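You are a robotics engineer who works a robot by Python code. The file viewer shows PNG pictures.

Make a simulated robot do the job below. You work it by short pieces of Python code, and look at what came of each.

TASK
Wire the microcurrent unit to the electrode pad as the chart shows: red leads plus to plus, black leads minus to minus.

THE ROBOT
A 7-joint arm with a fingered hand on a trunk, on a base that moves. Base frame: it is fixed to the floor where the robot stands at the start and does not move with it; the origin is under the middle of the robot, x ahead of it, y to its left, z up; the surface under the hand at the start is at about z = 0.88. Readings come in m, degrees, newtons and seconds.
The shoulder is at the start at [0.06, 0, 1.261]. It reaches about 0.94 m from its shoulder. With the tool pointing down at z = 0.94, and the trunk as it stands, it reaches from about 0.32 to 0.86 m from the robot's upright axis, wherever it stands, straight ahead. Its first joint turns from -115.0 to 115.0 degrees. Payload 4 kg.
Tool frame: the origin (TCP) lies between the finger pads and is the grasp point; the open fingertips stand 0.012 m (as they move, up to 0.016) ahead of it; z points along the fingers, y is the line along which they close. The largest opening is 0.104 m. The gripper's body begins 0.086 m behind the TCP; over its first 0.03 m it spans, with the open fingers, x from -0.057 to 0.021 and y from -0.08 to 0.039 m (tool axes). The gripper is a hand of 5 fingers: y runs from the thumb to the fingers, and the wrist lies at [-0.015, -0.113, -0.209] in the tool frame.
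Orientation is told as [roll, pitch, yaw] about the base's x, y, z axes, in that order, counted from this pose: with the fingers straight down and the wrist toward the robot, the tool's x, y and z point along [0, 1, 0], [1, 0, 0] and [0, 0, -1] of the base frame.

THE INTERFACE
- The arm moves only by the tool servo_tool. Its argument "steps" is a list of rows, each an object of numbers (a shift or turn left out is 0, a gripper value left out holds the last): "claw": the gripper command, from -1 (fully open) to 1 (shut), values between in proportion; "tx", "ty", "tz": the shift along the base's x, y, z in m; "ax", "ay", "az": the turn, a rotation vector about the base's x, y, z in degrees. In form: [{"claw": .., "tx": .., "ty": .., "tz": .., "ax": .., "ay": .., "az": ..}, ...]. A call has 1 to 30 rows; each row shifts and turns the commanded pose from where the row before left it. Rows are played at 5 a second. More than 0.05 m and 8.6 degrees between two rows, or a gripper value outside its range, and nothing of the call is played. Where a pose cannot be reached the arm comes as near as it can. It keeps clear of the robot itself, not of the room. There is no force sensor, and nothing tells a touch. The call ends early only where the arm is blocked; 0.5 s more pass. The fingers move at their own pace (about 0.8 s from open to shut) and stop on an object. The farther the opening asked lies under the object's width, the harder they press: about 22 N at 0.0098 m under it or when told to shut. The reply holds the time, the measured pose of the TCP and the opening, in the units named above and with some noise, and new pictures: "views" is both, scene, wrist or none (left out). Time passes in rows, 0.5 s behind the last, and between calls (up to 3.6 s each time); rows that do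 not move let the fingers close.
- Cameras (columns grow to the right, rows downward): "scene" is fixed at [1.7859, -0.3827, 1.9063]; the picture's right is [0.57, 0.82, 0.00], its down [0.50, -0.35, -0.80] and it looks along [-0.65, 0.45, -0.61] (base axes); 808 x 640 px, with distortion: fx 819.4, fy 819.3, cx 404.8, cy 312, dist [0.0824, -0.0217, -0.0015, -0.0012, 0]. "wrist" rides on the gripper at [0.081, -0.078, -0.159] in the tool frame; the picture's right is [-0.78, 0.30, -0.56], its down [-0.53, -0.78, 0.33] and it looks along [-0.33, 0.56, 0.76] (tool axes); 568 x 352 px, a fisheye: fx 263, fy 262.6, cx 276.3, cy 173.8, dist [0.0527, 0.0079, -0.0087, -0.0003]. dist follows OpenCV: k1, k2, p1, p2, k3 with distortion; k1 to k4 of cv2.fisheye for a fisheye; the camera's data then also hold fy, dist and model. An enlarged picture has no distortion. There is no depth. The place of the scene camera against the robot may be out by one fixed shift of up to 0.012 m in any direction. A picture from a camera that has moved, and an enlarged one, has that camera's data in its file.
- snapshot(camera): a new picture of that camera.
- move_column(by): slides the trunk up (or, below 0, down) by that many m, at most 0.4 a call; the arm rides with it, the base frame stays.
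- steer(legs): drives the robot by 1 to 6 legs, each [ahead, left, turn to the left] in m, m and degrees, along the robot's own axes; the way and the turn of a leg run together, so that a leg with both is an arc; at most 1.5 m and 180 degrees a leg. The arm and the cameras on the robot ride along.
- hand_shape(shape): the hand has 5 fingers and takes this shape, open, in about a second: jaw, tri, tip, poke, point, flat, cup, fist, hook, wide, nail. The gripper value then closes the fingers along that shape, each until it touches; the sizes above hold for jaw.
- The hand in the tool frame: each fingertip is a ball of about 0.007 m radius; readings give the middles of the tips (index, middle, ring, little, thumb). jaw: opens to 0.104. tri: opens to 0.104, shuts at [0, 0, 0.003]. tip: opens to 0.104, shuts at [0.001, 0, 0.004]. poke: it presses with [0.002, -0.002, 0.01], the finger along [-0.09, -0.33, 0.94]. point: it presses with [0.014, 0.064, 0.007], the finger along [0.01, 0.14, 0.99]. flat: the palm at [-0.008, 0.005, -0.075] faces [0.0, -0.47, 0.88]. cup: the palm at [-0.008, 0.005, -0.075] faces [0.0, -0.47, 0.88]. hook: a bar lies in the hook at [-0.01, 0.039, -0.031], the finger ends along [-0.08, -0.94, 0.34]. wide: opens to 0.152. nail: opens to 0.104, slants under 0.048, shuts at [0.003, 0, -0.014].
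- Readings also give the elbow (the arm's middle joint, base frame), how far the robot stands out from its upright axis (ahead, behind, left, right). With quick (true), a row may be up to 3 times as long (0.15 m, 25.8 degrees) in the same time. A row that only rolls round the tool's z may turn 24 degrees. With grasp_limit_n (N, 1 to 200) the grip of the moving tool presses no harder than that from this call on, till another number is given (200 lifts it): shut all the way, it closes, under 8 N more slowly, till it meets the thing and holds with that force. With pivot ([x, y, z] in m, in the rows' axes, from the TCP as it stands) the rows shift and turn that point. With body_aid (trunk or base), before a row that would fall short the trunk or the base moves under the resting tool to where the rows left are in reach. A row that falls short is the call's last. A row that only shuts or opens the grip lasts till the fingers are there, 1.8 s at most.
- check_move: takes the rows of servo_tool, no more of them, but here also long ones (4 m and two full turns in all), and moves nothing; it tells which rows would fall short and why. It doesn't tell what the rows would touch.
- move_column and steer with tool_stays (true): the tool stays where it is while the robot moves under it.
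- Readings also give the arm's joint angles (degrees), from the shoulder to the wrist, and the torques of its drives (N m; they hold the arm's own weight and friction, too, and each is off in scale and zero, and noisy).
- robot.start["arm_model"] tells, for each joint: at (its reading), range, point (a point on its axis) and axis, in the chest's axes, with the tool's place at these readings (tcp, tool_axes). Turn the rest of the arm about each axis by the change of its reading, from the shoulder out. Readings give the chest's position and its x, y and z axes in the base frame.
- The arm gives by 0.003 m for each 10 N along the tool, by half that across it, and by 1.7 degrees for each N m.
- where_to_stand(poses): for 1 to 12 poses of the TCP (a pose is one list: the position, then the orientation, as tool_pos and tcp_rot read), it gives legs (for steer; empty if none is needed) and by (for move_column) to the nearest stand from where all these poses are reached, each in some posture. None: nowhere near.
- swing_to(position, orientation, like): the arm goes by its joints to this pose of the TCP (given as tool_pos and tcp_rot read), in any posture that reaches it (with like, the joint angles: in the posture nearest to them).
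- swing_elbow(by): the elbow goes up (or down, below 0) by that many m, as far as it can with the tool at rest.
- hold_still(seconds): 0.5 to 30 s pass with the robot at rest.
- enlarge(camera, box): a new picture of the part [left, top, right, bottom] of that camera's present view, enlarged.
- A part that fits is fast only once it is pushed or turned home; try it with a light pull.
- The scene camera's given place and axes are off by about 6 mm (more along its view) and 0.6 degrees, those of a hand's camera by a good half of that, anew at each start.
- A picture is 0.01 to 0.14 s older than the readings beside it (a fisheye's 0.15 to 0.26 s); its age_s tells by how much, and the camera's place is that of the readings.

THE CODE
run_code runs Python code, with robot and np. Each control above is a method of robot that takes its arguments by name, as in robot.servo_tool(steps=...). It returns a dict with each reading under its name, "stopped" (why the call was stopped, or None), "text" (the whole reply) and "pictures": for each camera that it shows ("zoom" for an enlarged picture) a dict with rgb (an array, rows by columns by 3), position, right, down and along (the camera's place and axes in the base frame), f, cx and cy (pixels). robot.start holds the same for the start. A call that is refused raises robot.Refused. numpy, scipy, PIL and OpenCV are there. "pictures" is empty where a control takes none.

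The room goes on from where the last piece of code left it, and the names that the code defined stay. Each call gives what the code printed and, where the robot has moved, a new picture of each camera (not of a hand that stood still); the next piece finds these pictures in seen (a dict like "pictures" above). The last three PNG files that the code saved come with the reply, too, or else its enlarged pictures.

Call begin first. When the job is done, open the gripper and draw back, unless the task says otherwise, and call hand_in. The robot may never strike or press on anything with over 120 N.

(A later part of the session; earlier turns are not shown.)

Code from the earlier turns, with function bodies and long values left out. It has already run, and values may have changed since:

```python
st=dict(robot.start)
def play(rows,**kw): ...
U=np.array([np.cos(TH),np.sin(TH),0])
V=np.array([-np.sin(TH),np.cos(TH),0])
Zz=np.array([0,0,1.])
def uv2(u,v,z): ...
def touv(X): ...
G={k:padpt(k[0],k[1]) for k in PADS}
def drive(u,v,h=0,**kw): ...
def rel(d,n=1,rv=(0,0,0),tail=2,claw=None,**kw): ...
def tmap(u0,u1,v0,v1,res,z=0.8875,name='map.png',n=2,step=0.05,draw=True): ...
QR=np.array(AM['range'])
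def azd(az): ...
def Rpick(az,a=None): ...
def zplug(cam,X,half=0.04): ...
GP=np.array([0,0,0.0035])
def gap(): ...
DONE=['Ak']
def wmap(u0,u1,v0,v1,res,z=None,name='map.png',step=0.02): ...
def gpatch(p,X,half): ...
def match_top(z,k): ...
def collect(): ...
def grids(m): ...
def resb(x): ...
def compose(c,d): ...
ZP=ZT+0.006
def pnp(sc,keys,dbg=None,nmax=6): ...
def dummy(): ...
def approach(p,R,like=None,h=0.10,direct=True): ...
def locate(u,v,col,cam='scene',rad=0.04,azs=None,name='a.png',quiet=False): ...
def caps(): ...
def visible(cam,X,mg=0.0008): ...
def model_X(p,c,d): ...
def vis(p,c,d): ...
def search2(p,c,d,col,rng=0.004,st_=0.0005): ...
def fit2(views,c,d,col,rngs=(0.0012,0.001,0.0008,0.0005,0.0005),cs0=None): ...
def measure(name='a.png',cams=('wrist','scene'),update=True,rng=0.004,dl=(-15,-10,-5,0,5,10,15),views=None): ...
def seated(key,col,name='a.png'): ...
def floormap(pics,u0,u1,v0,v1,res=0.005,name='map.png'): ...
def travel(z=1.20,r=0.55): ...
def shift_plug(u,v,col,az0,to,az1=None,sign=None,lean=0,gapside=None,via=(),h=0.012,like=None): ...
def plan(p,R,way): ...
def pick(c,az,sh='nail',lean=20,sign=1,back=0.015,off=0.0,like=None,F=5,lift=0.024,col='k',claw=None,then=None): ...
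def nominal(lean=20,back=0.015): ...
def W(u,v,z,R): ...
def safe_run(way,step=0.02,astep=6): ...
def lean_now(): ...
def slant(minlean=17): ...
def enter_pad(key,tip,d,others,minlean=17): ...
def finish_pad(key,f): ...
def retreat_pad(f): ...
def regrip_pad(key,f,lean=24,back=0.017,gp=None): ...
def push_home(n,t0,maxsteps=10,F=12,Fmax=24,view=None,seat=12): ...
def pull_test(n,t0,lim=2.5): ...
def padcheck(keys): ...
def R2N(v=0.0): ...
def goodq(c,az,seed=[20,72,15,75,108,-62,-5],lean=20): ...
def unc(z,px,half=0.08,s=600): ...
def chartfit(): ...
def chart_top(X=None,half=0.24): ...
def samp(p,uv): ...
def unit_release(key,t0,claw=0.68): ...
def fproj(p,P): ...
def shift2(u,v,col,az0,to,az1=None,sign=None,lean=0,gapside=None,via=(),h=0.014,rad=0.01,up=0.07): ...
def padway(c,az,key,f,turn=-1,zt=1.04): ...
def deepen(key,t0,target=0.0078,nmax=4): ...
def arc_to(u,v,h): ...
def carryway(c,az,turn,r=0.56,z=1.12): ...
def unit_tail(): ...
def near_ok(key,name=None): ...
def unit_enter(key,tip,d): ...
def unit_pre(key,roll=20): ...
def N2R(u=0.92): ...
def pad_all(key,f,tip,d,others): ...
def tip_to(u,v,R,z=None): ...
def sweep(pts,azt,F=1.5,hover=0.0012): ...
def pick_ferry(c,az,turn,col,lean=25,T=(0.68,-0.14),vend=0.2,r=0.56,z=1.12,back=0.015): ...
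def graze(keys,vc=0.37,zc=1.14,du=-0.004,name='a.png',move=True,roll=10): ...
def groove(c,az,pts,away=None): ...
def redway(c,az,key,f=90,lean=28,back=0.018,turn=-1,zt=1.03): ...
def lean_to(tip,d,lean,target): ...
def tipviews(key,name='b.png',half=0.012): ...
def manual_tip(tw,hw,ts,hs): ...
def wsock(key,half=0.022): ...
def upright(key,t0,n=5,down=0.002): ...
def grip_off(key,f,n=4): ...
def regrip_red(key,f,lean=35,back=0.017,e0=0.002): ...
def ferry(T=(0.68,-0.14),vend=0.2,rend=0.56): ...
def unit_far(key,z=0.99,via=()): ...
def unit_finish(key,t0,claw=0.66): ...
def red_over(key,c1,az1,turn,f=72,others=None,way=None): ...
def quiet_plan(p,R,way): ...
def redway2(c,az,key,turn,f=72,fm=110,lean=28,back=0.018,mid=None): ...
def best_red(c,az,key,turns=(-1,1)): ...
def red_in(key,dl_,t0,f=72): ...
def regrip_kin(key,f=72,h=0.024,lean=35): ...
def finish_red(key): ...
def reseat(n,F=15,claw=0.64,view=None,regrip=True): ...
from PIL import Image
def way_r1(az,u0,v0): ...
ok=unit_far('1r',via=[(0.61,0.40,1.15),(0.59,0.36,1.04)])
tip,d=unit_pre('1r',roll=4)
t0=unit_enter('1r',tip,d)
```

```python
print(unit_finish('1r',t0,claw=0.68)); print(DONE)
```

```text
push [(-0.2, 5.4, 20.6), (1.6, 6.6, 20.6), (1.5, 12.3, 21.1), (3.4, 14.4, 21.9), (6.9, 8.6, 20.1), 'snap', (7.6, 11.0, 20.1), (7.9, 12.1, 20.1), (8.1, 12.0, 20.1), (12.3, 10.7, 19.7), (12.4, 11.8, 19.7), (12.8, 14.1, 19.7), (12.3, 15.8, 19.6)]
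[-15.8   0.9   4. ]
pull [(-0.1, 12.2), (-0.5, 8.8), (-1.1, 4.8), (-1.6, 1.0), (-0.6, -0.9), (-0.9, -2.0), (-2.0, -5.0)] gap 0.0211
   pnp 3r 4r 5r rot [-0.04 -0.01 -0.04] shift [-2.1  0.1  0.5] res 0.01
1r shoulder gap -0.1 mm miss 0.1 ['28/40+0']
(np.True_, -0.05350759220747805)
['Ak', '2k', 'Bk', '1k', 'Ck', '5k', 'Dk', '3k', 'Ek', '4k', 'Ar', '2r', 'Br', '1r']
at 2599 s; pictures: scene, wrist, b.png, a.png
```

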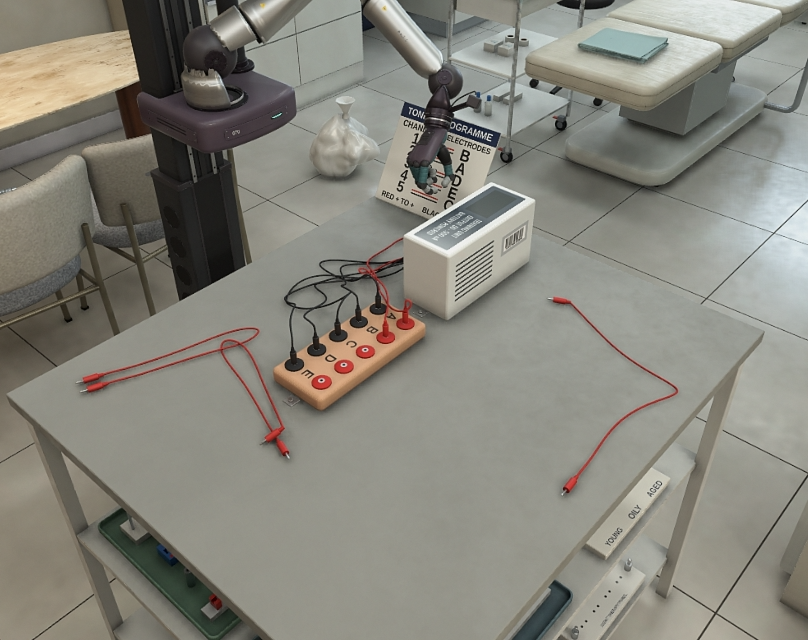

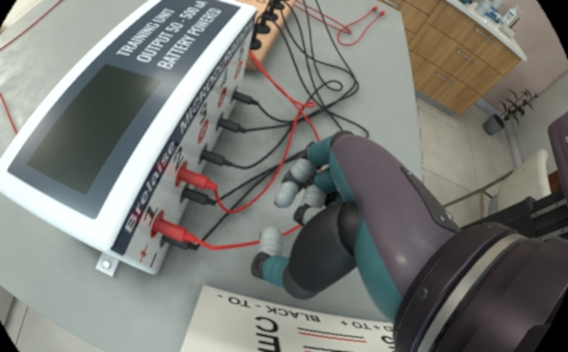

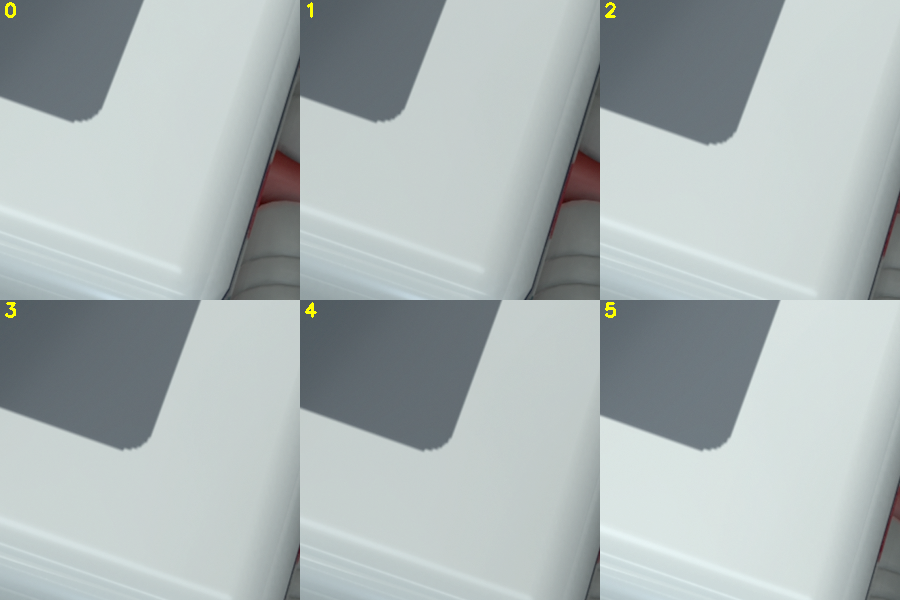

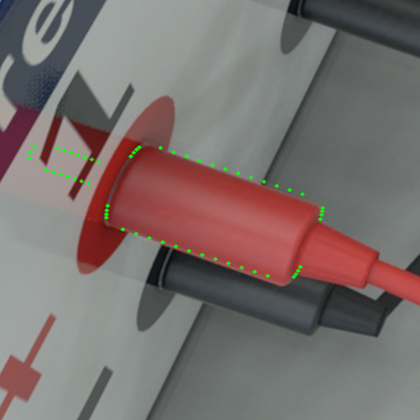

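```python
rel(0.12*Zz-0.03*U-0.04*V,5); rel(0.06*Zz-0.08*V,4); travel(); drive(0.10,-0.20,0)
tmap(0.42,1.0,-0.46,0.06,0.0007)
z=zplug('scene',uv2(0.60,-0.11,0.885),0.06); Image.fromarray(z['rgb']).save('a.png')
z=zplug('scene',uv2(0.86,-0.22,0.885),0.06); Image.fromarray(z['rgb']).save('b.png')
```

```text
t 2605.6 uvz [0.6463 0.2559 1.1999] rot [-0.1, 0.3, 13.1] open 0.0177 q [1.6, 12.8, -0.9, 107.4, 4.4, 23.0, -6.0]
base [ 0.096 -0.195 -0.5  ] out [0.614, 0.276, 0.276, 0.276]
at 2609 s; pictures: scene, wrist, map.png, a.png, b.png
```

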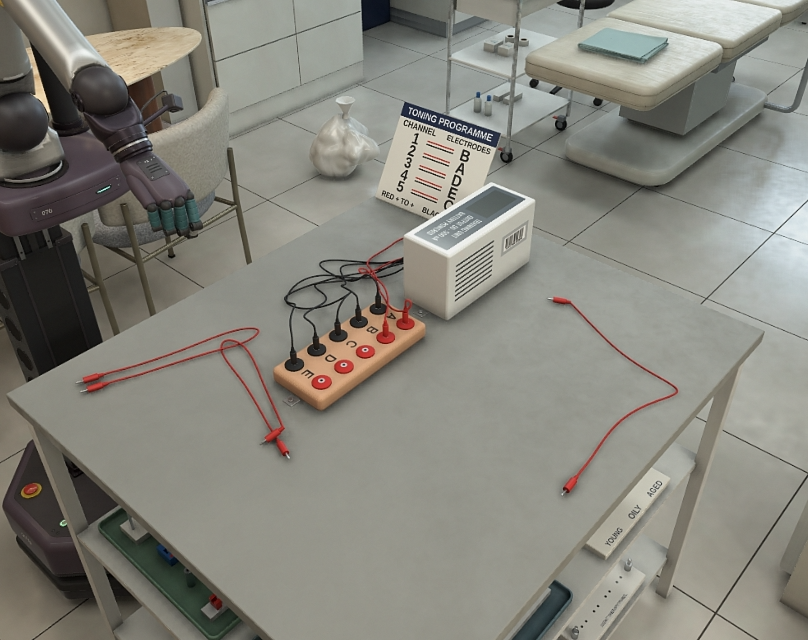

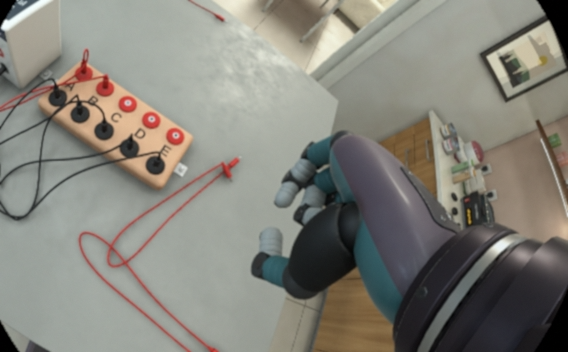

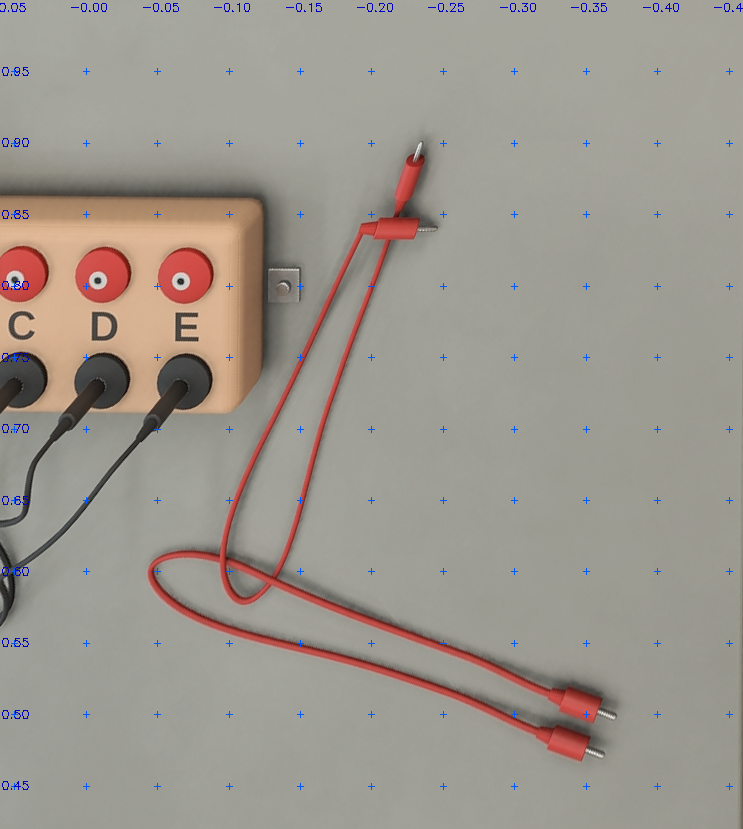

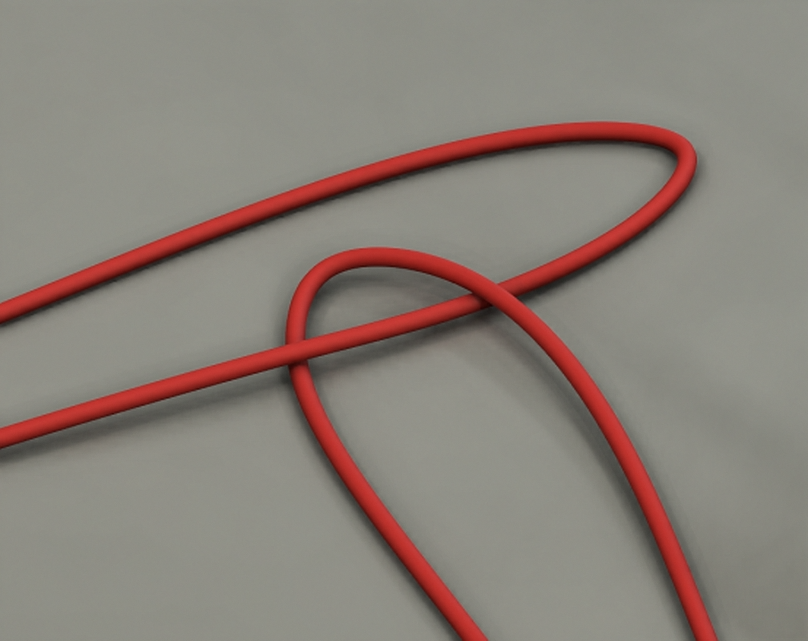

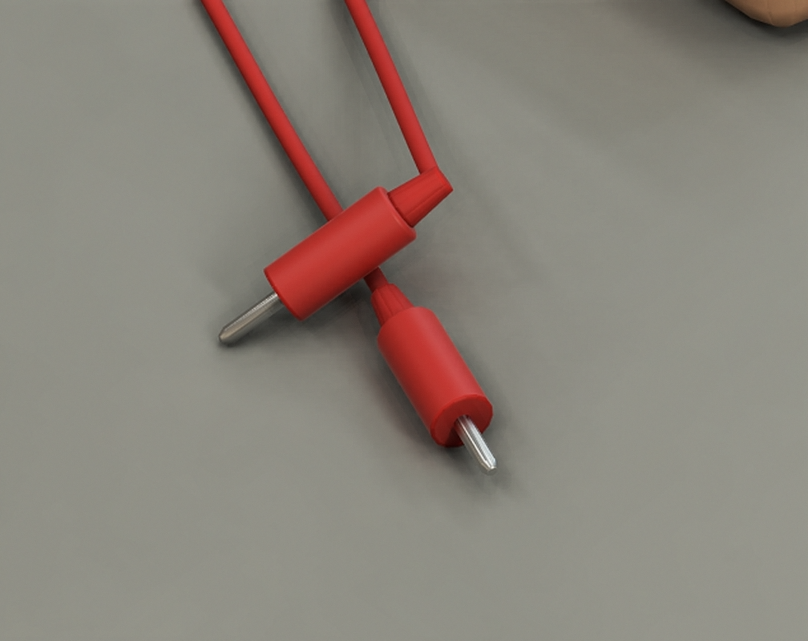

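```python
c,az,sc=locate(0.873,-0.228,'r','scene',0.008,azs=-20+np.arange(-20,21,4))
R=Rpick(az+180,0)
pts=[(0.855,-0.27,-8),(0.832,-0.305,-16),(0.785,-0.352,-30),(0.735,-0.38,-42)]
wayA=[(uv2(u,v,ZP+0.002+0.007)-Rpick(az+180+da,0)@GP,Rpick(az+180+da,0)) for u,v,da in pts]
like=plan(c-0.013*azd(az)-R@GP,R,wayA)
ok=pick(c,az,'tip',0,-1,back=0.012,lift=0.007,col='r',like=like); print(ok)
if ok: ok=safe_run(wayA[:2],step=0.012)
```

```text
scene plug mid [ 0.8762 -0.2262] az -19.3 score 1.29 err 0.07
no plan
False
at 2609 s; pictures: a.png
```

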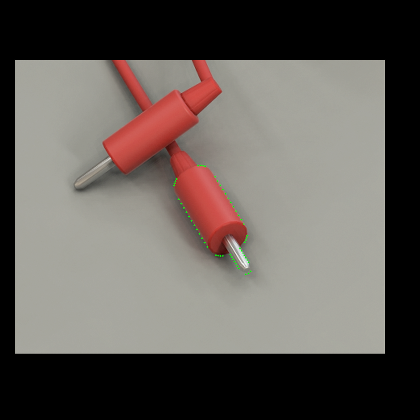

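```python
N2R(0.88)
c,az,sc=locate(0.875,-0.227,'r','scene',0.008,azs=-20+np.arange(-20,21,4))
R=Rpick(az+180,0)
wayA=[(uv2(u,v,ZP+0.002+0.007)-Rpick(az+180+da,0)@GP,Rpick(az+180+da,0)) for u,v,da in pts]
like=plan(c-0.013*azd(az)-R@GP,R,wayA)
if like is not None:
    ok=pick(c,az,'tip',0,-1,back=0.012,lift=0.007,col='r',like=like); print(ok)
    if ok: ok=safe_run(wayA[:2],step=0.012)
```

```text
t 2611.1 uvz [ 0.5961 -0.1995  1.1992] rot [0.0, 0.3, 12.9] open 0.0177 q [1.7, 4.8, -0.9, 116.9, 4.4, 21.5, -6.2]
base [ 0.058 -0.793 88.   ] out [0.56, 0.276, 0.276, 0.276]
base [ 0.88  -0.792 89.8  ] out [0.56, 0.276, 0.276, 0.276]
base [ 0.88  -0.767 90.1  ] out [0.561, 0.276, 0.276, 0.276]
scene plug mid [ 0.8761 -0.2262] az -19.3 score 1.30 err 0.06
plan 24 [-16.  57. -14. 111.  19. -21.  12.] [-37.  54.   6. 115. 112. -45. -14.] 30 0.0 1.44
plan 24 [ 10.  58.  16. 111.  42. -33. -31.] [-28.  56.  17. 115. 105. -52. -10.] 30 0.0 1.44
t 2627.5 uvz [ 0.876  -0.2251  1.1795] rot [-0.1, 0.1, 84.0] open 0.0177 q [-52.3, 21.0, -57.1, 111.4, 12.1, 21.9, 12.0]
t 2629.5 uvz [ 0.8759 -0.2275  0.9897] rot [0.1, -0.1, 84.6] open 0.0177 q [-21.5, 40.7, -20.5, 116.7, 20.9, -9.6, 6.9]
t 2634.1 uvz [ 0.9018 -0.2356  0.9325] rot [0.0, 0.0, 84.1] open 0.0181 q [-11.6, 48.9, -13.0, 116.2, 15.7, -19.1, 8.9]
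scene plug mid [ 0.8761 -0.2262] az -19.1 score 0.95 err 0.07
wrist plug mid [ 0.8762 -0.2262] az -19.0 score 1.28 err 0.07
t 2635.6 uvz [ 0.8774 -0.2266  0.9102] rot [0.0, 0.0, 84.1] open 0.0181 q [-16.0, 53.8, -13.8, 112.8, 20.1, -19.6, 9.5]
touch [(0.8939, np.float64(0.2)), (0.8924, np.float64(-0.1)), (0.8922, np.float64(2.5)), (0.892, np.float64(2.7)), (0.8924, np.float64(9.9))]
gap 0.0219 0.0211 open 0.0
True
t 2646.4 uvz [ 0.8312 -0.308   0.8996] rot [-0.1, 0.2, 68.4] open 0.0 q [-39.4, 55.7, -21.5, 121.7, 51.6, -19.7, 12.4]
at 2646 s; pictures: scene, wrist, a.png, w.png
```

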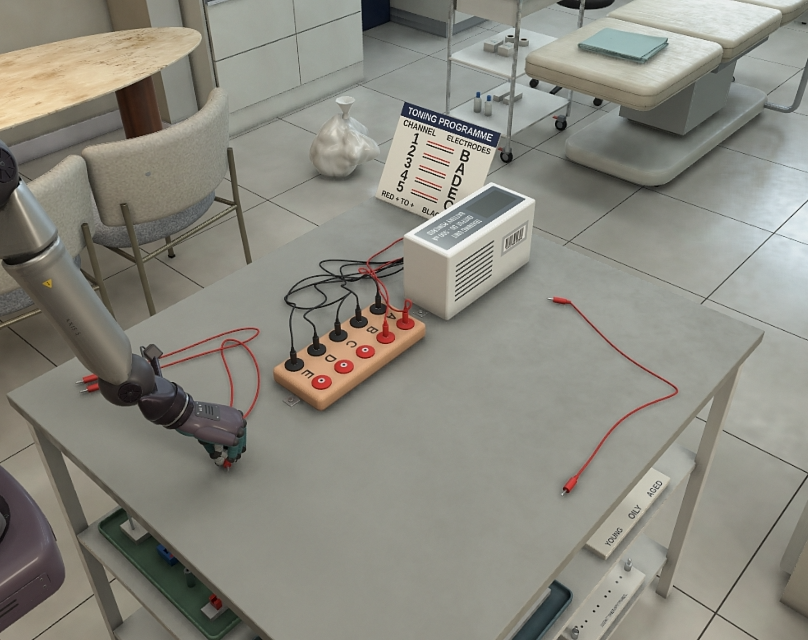

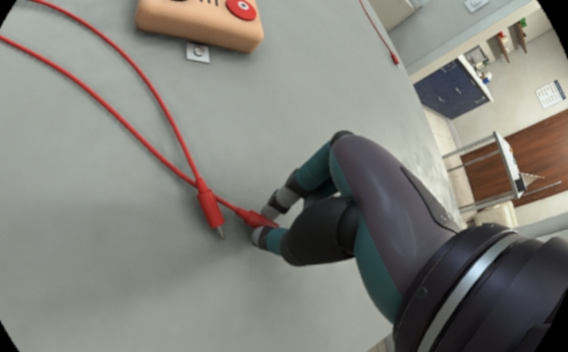

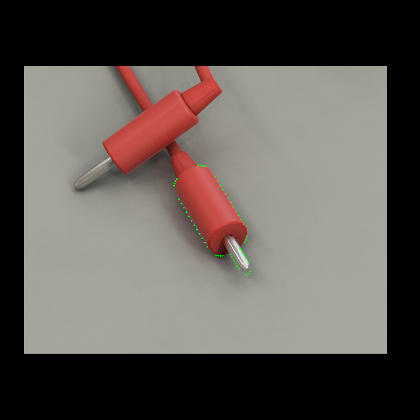

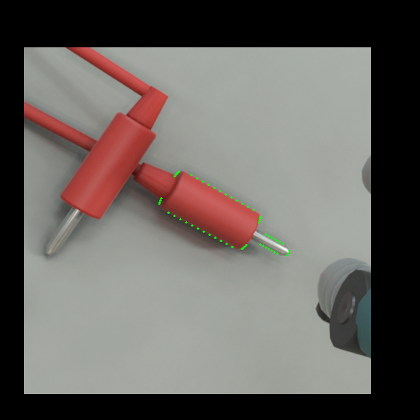

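```python
def wt(u,v,a,h=0.007): R=Rpick(a,0); return (uv2(u,v,ZP+0.002+h)-R@GP,R)
a0=az+180
ok=safe_run([wt(0.80,-0.345,a0-25,0.004),wt(0.775,-0.368,a0-32,0.004)],step=0.012)
Image.fromarray(robot.snapshot(camera='wrist')['pictures']['wrist']['rgb']).save('a.png')
```

```text
t 2650.4 uvz [ 0.776  -0.3672  0.8968] rot [0.0, -0.3, 52.5] open 0.0 q [-56.4, 56.7, -21.7, 121.4, 109.2, -20.4, -15.3]
at 2650 s; pictures: scene, wrist, a.png
```

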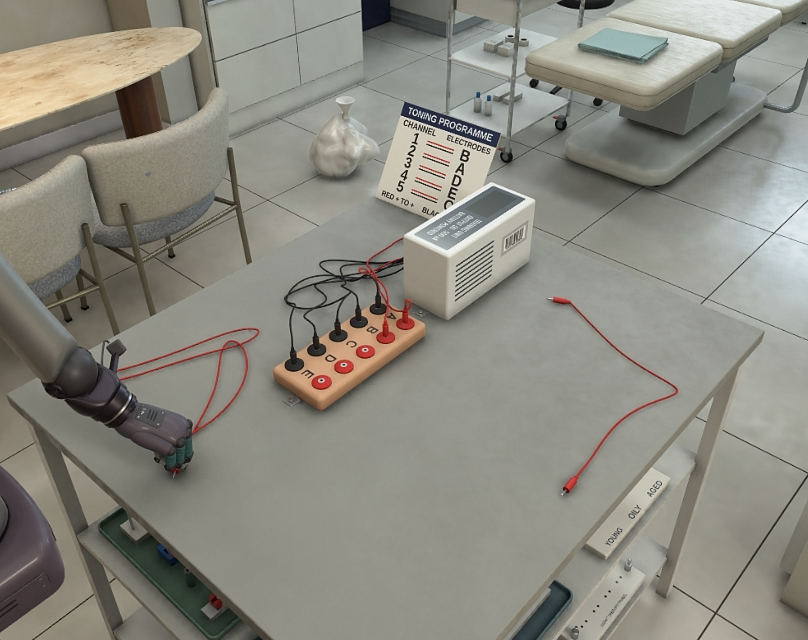

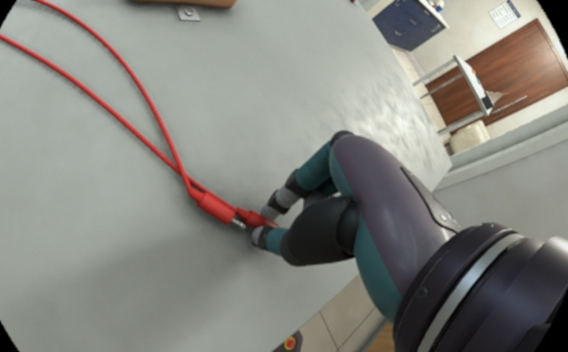

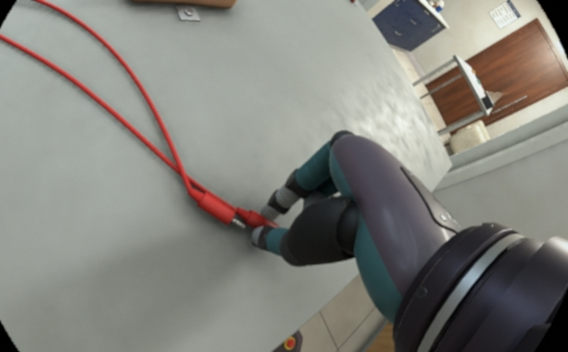

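```python
ok=safe_run([wt(0.805,-0.352,a0-28,0.004),wt(0.83,-0.335,a0-24,0.004)],step=0.012)
if ok: rel((0.8935-st['tool_pos'][2])*Zz,3); play([{'claw':0.6},{},{}]); rel(0.07*Zz,3); rel(0.2*Zz+0.1*U-0.1*V,6)
tmap(0.42,1.0,-0.46,0.06,0.0007)
```

```text
t 2653.5 uvz [ 0.8296 -0.3337  0.8943] rot [0.1, 0.1, 59.8] open 0.0 q [-45.0, 56.8, -22.9, 123.7, 66.5, -18.3, 10.4]
at 2661 s; pictures: scene, wrist, map.png
```

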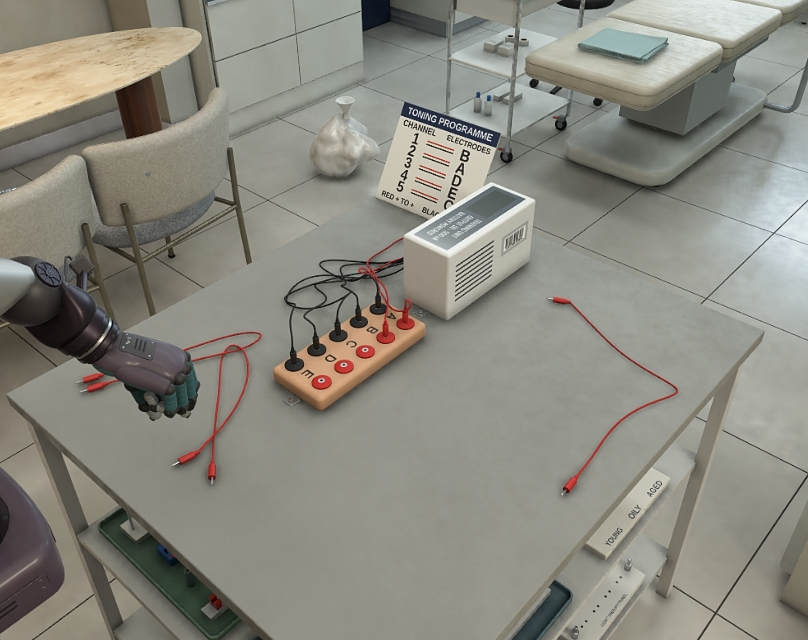

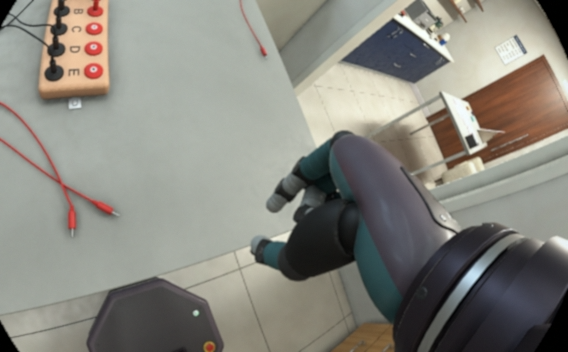

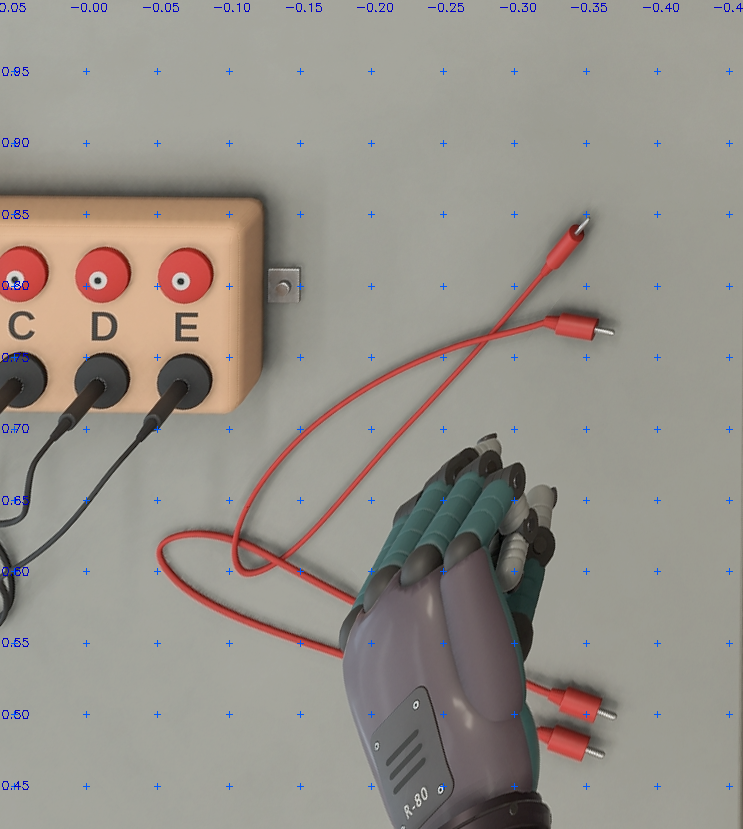

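```python
ok=shift2(0.772,-0.345,'r',-98,(0.895,-0.19),az1=-15,sign=-1,via=[(0.80,-0.315,0.92),(0.85,-0.25,0.92)],h=0.014); print(ok)
rel(0.2*Zz+0.12*U-0.12*V,6)
tmap(0.42,1.0,-0.46,0.06,0.0007)
```

```text
scene plug mid [ 0.7715 -0.3435] az -100.0 score 1.30 err 0.10
plan 23 [ -9.  64.  28.  99. 121. -68.  -5.] [  5.  55.   5. 106.  34. -21. -24.] 34 0.0 1.43
plan 23 [-61.  69. -39.  99.  15.  48. 123.] [-25.  61. -30. 106. -25. -18.  59.] 34 0.0 1.39
t 2665.2 uvz [ 0.7711 -0.3431  1.1787] rot [-0.1, -0.3, 3.5] open 0.0208 q [3.4, 27.6, 44.8, 99.7, 139.9, -94.4, -27.3]
t 2666.9 uvz [ 0.7723 -0.3462  0.9918] rot [0.0, 0.0, 3.5] open 0.0208 q [-3.7, 50.0, 35.6, 104.9, 126.5, -76.0, -9.7]
t 2668.8 uvz [ 0.767  -0.3653  0.9355] rot [0.0, 0.0, 3.5] open 0.0191 q [-7.1, 57.3, 32.8, 105.6, 122.6, -71.1, -2.8]
scene plug mid [ 0.7715 -0.3434] az -100.0 score 1.30 err 0.11
wrist plug mid [ 0.7708 -0.3427] az -99.7 score 1.29 err 0.11
t 2670.3 uvz [ 0.7714 -0.3441  0.9051] rot [0.0, 0.0, 3.5] open 0.0191 q [-7.2, 62.3, 30.5, 100.8, 120.1, -69.9, -4.1]
touch [(0.8945, np.float64(0.7)), (0.8929, np.float64(0.8)), (0.8923, np.float64(-0.1)), (0.8922, np.float64(4.4))]
gap 0.0211 0.021 open 0.0028
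t 2683.4 uvz [ 0.8944 -0.1908  0.907 ] rot [-0.1, 0.3, 88.5] open 0.0023 q [12.7, 56.0, 15.3, 106.2, 42.9, -25.0, -38.9]
True
at 2689 s; pictures: scene, wrist, w.png, map.png
```

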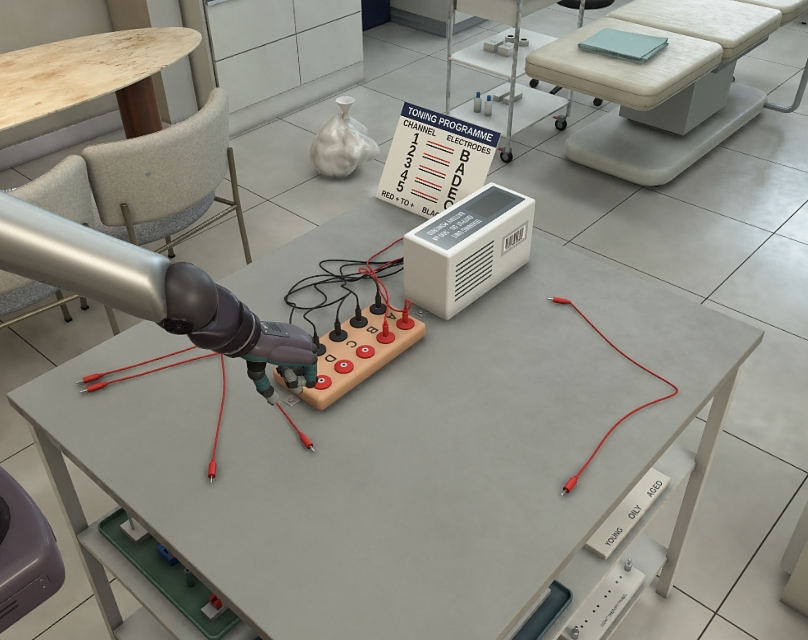

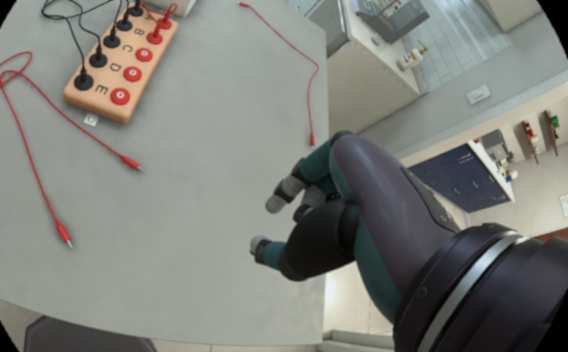

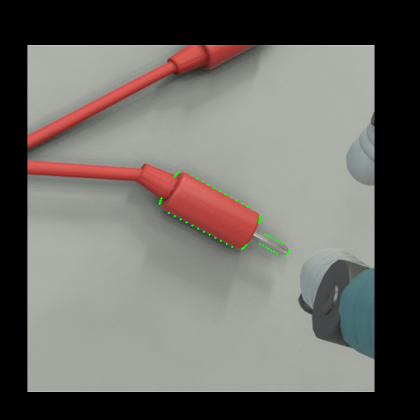

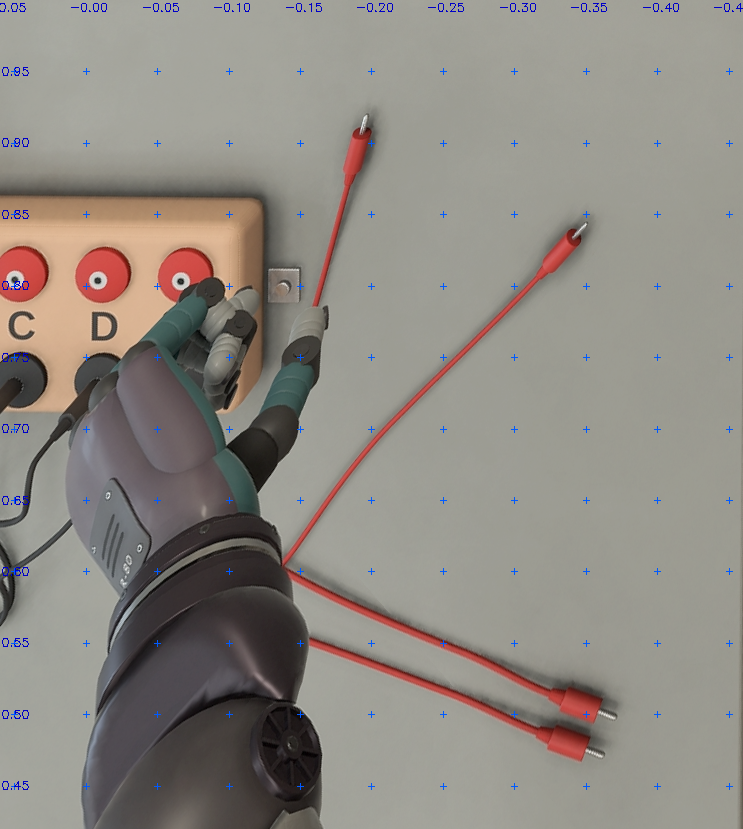

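```python
ok=shift2(0.508,-0.347,'r',-105,(0.845,-0.252),az1=-30,sign=-1,via=[(0.55,-0.355,0.92),(0.66,-0.36,0.935),(0.76,-0.325,0.935),(0.82,-0.28,0.925)],h=0.014,gapside=0,rad=0.008); print(ok)
rel(0.2*Zz+0.22*U-0.12*V,8)
tmap(0.42,1.0,-0.46,0.06,0.0007)
z=zplug('scene',uv2(0.62,-0.11,0.885),0.07); Image.fromarray(z['rgb']).save('a.png')
```

```text
scene plug mid [ 0.5066 -0.346 ] az -110.1 score 1.29 err 0.07
plan 21 [-68.  84. -40.  49.  27.  90. 149.] [-48.  64. -40. 114. -13. -11.  76.] 32 0.0 1.31
plan 15 [-34.  86.  44.  49. 128. -98.   2.] [ -9.  53.   4. 114.  59. -31. -21.] 22 0.0 1.31
t 2694.8 uvz [ 0.5062 -0.3454  1.1804] rot [0.1, -0.2, -6.8] open 0.0187 q [-68.5, 56.8, -41.7, 50.4, 13.5, 113.4, 144.6]
t 2696.5 uvz [ 0.5058 -0.347   0.9891] rot [-0.2, 0.4, -6.3] open 0.0187 q [-68.1, 70.9, -36.5, 56.6, 18.6, 93.8, 148.2]
t 2698.2 uvz [ 0.4988 -0.3686  0.9356] rot [0.1, -0.2, -6.6] open 0.0177 q [-69.5, 75.7, -34.6, 56.4, 20.4, 90.1, 151.5]
scene plug mid [ 0.5066 -0.346 ] az -110.1 score 1.30 err 0.08
wrist plug mid [ 0.5049 -0.3463] az -109.7 score 1.30 err 0.05
t 2699.7 uvz [ 0.5046 -0.3463  0.9069] rot [0.1, -0.2, -6.7] open 0.0177 q [-66.2, 80.2, -34.1, 51.6, 20.5, 89.4, 151.0]
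touch [(0.8929, np.float64(-0.4)), (0.8928, np.float64(-0.6)), (0.8922, np.float64(1.3)), (0.8923, np.float64(5.2))]
gap 0.0214 0.0207 open 0.0021
t 2714.7 uvz [ 0.8461 -0.2502  0.9093] rot [-0.2, 0.2, 73.4] open 0.001 q [-48.7, 64.4, -41.6, 114.4, -21.9, -11.1, 86.0]
True
at 2722 s; pictures: scene, wrist, w.png, map.png, a.png
```

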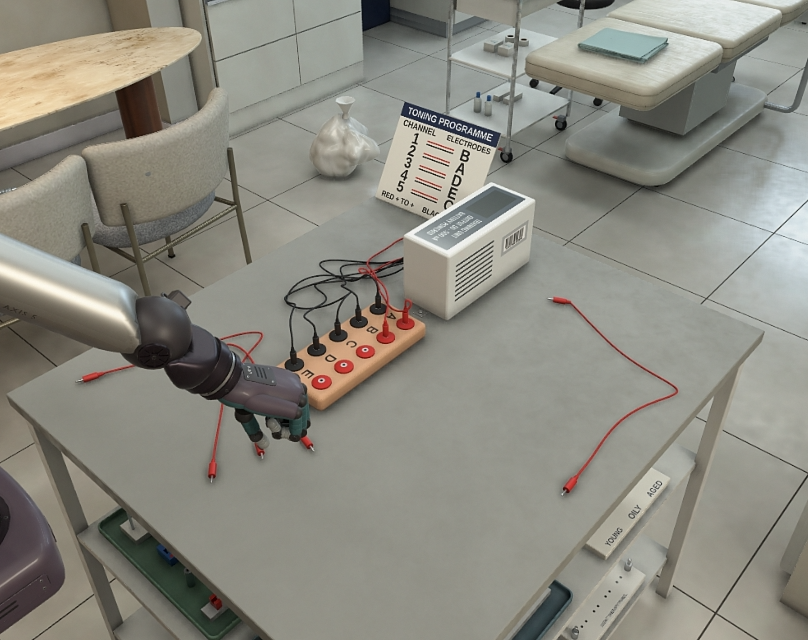

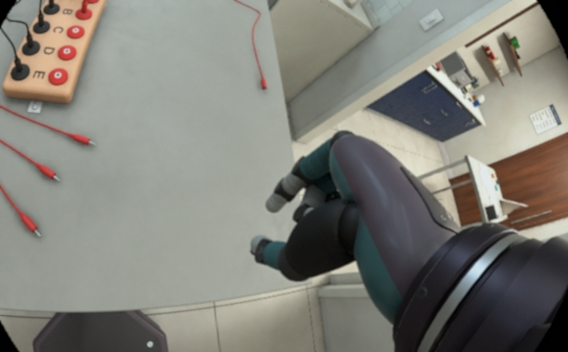

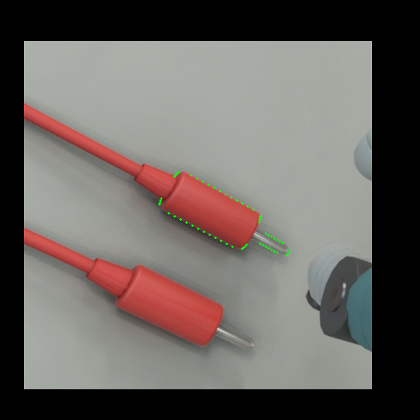

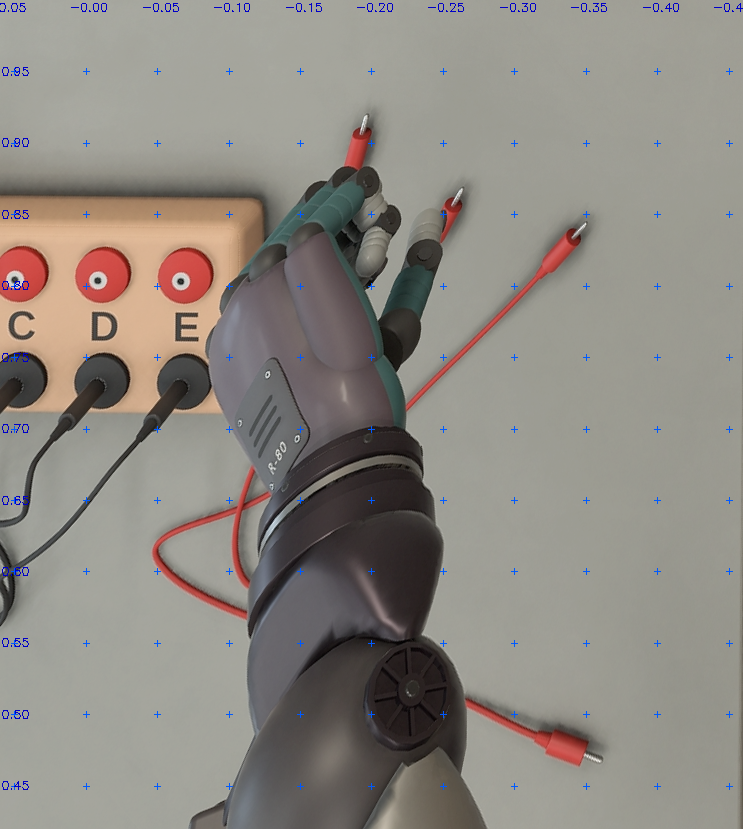

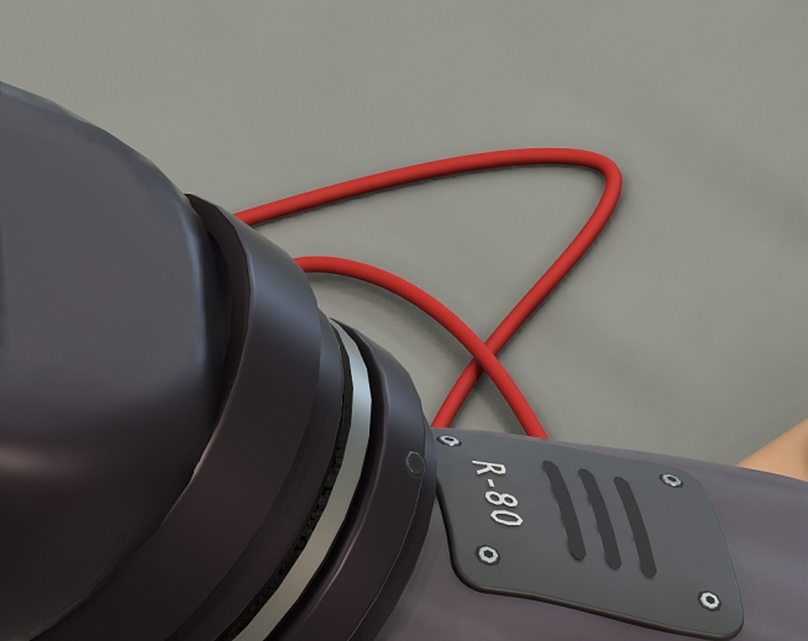

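```python
travel(r=0.45); drive(0.93,-0.765,90)
tmap(0.42,1.0,-0.46,0.06,0.0007)
c,az,sc=locate(0.895,-0.19,'r','scene',0.012,azs=-15+np.arange(-20,21,4))
s,way=best_red(c,az,'Cr'); print(s)
```

```text
t 2725.1 uvz [ 0.8781 -0.3169  1.1998] rot [0.1, 0.1, 103.7] open 0.0206 q [8.4, -3.7, 5.0, 125.6, 7.1, 21.3, -9.3]
base [ 0.933 -0.762 90.   ] out [0.492, 0.276, 0.276, 0.276]
scene plug mid [ 0.8948 -0.1895] az -15.6 score 1.30 err 0.11
-1 130 -24 [  -7.   98.   19.   18.  -23.  110. -142.] [ -2.  69.   3.  71. -41. -28. -43.]
-1 100 -17 [  -7.   98.   19.   18.  -23.  110. -142.] [ -5.  69.  -2.  71. -41. -30. -38.]
1 130 -5 [  -2.  101.   57.   18.  120. -114.   43.] [ -3.  69.   1.  71. -41. -28. -41.]
1 100 -5 [  -2.  101.   57.   18.  120. -114.   43.] [ -5.  69.  -3.  71. -41. -30. -38.]
1 70 -5 [  -2.  101.   57.   18.  120. -114.   43.] [ -5.  69.  -3.  71. -41. -30. -38.]
-6.284630231849246
at 2726 s; pictures: scene, wrist, map.png, a.png
```

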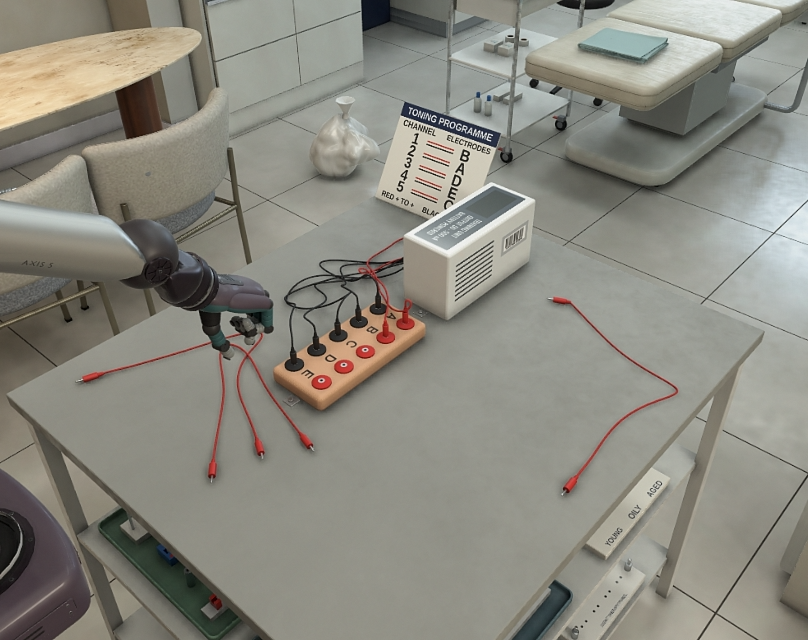

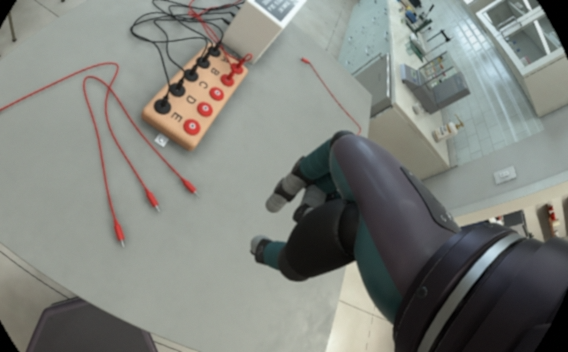

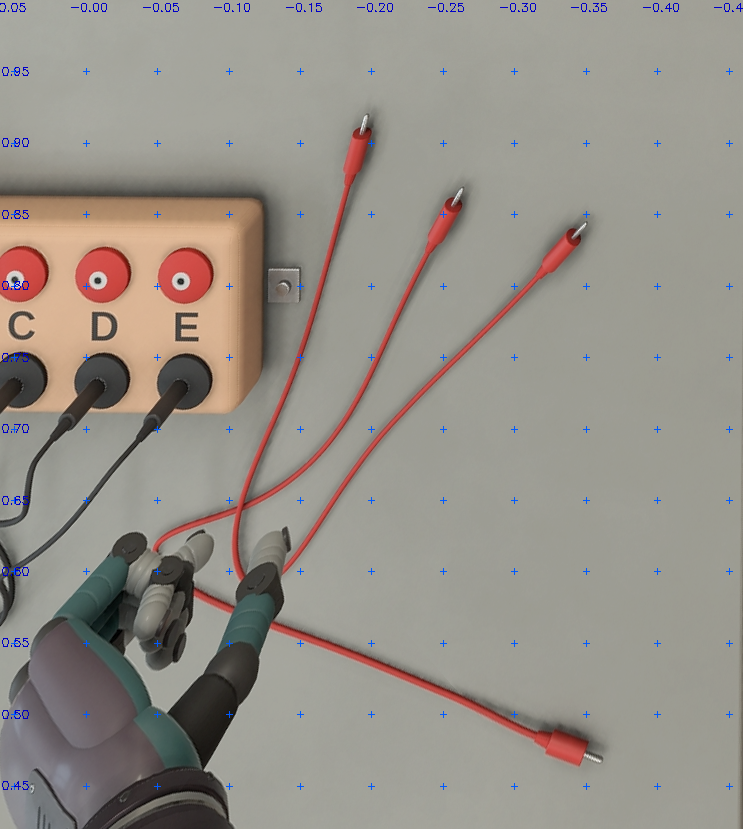

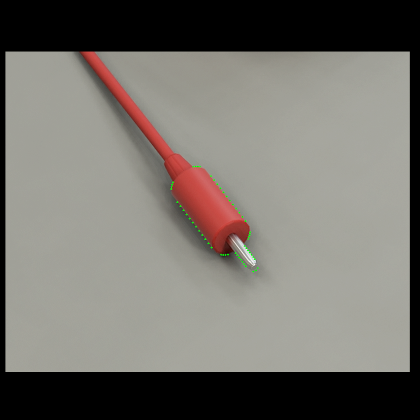

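```python
c,az,sc=locate(0.828,-0.335,'r','scene',0.012,azs=-42+np.arange(-20,21,4))
s,way=best_red(c,az,'Cr'); print(s, QR, st['chest position'])
```

```text
scene plug mid [ 0.8247 -0.3324] az -41.9 score 1.29 err 0.09
-1 130 18 [ -33.   82.  -37.   69. -130.  -91.   36.] [ -6.  69.  -5.  71. -41. -31. -36.]
-1 100 18 [ -33.   82.  -37.   69. -130.  -91.   36.] [ -8.  69.  -8.  71. -41. -32. -34.]
-1 70 16 [   1.   78.   23.   69.   -7.   78. -112.] [  7.  71.  18.  71. 141.  22. 122.]
1 130 5 [ 19.  94.  60.  69. 135. -89.  90.] [ -3.  69.   1.  71. -41. -28. -41.]
1 100 5 [ 19.  94.  60.  69. 135. -89.  90.] [ -5.  69.  -3.  71. -41. -30. -38.]
1 70 2 [ 19.  94.  60.  69. 135. -89.  90.] [ -5.  69.  -3.  71. -41. -30. -38.]
15.913003263905937 [[-112.  112.]
 [ -18.  155.]
 [-147.  147.]
 [   2.  152.]
 [-164.  164.]
 [-115.  115.]
 [-172.  172.]] [1.0823, -0.5246, 1.2444]
at 2726 s; pictures: a.png
```

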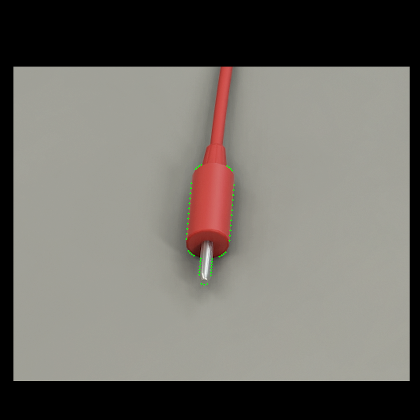

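```python
ok=red_over('Cr',c,az,-1,way=way); print(ok,gap())
```

```text
plan 18 [ -33.   82.  -37.   69. -130.  -91.   36.] [ -6.  69.  -5.  71. -41. -31. -36.] 20 0.0 1.32
plan -18 [   1.   78.   23.   69.   -7.   78. -112.] [ -37.   93.  -70.   71.  159.   53. -165.] 0 0.019 1.22
t 2731.1 uvz [ 0.8233 -0.3313  1.1796] rot [27.9, 0.3, -118.3] open 0.0206 q [-33.8, 45.1, -36.1, 75.8, -148.9, -112.3, 46.8]
t 2733.4 uvz [ 0.8255 -0.3319  0.9735] rot [28.0, -0.4, -118.5] open 0.0206 q [-30.6, 66.3, -30.9, 76.6, -141.7, -93.2, 39.7]
t 2737.8 uvz [ 0.8037 -0.3145  0.9187] rot [28.1, -0.1, -118.3] open 0.021 q [-29.9, 74.8, -29.0, 67.8, -138.8, -92.0, 42.8]
scene plug mid [ 0.8247 -0.3324] az -41.9 score 1.30 err 0.08
wrist plug mid [ 0.8234 -0.3321] az -42.0 score 1.30 err 0.06
t 2739.3 uvz [ 0.823  -0.3316  0.89  ] rot [28.0, 0.1, -118.4] open 0.021 q [-29.4, 76.8, -28.9, 71.3, -138.3, -87.8, 39.3]
touch [(0.8747, np.float64(0.2)), (0.8743, np.float64(1.2)), (0.8743, np.float64(4.6))]
gap 0.0221 0.022 open 0.007
t 2764.2 uvz [0.842  0.0434 0.9768] rot [-56.9, -0.1, 175.3] open 0.0049 q [-40.0, 108.0, -90.3, 71.1, -9.9, -56.9, 32.3]
front [18.8 -2.7 -1.4] lean 20.4 side 1.1 back 19.0 off [-2.  -0.8  5.5] skew 0.6 ['10/26+0', '12/13+0'] gap 0.0208
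   tip-socket uvz mm [ 4.9  8.7 25.8] axis [-0.089 -0.201 -0.975] skew 0.3 [('Cr', array([-0.3, -0. ,  0.3])), ('Cr', array([-0.,  0.,  0.]))]
front [17.8 -1.6 -1.3] lean 26.5 side 2.5 back 18.7 off [-1.9 -0.2  3.9] skew 0.0 ['8/24+0', '10/16+1'] gap 0.0208
   tip-socket uvz mm [ 0.6  3.7 10.6] axis [-0.08  -0.094 -0.992] skew 0.5 [('Cr', array([-0.4, -0. ,  0.4])), ('Cr', array([-0.,  0.,  0.]))]
True 0.0208
at 2766 s; pictures: scene, wrist, w.png, a.png, b.png
```

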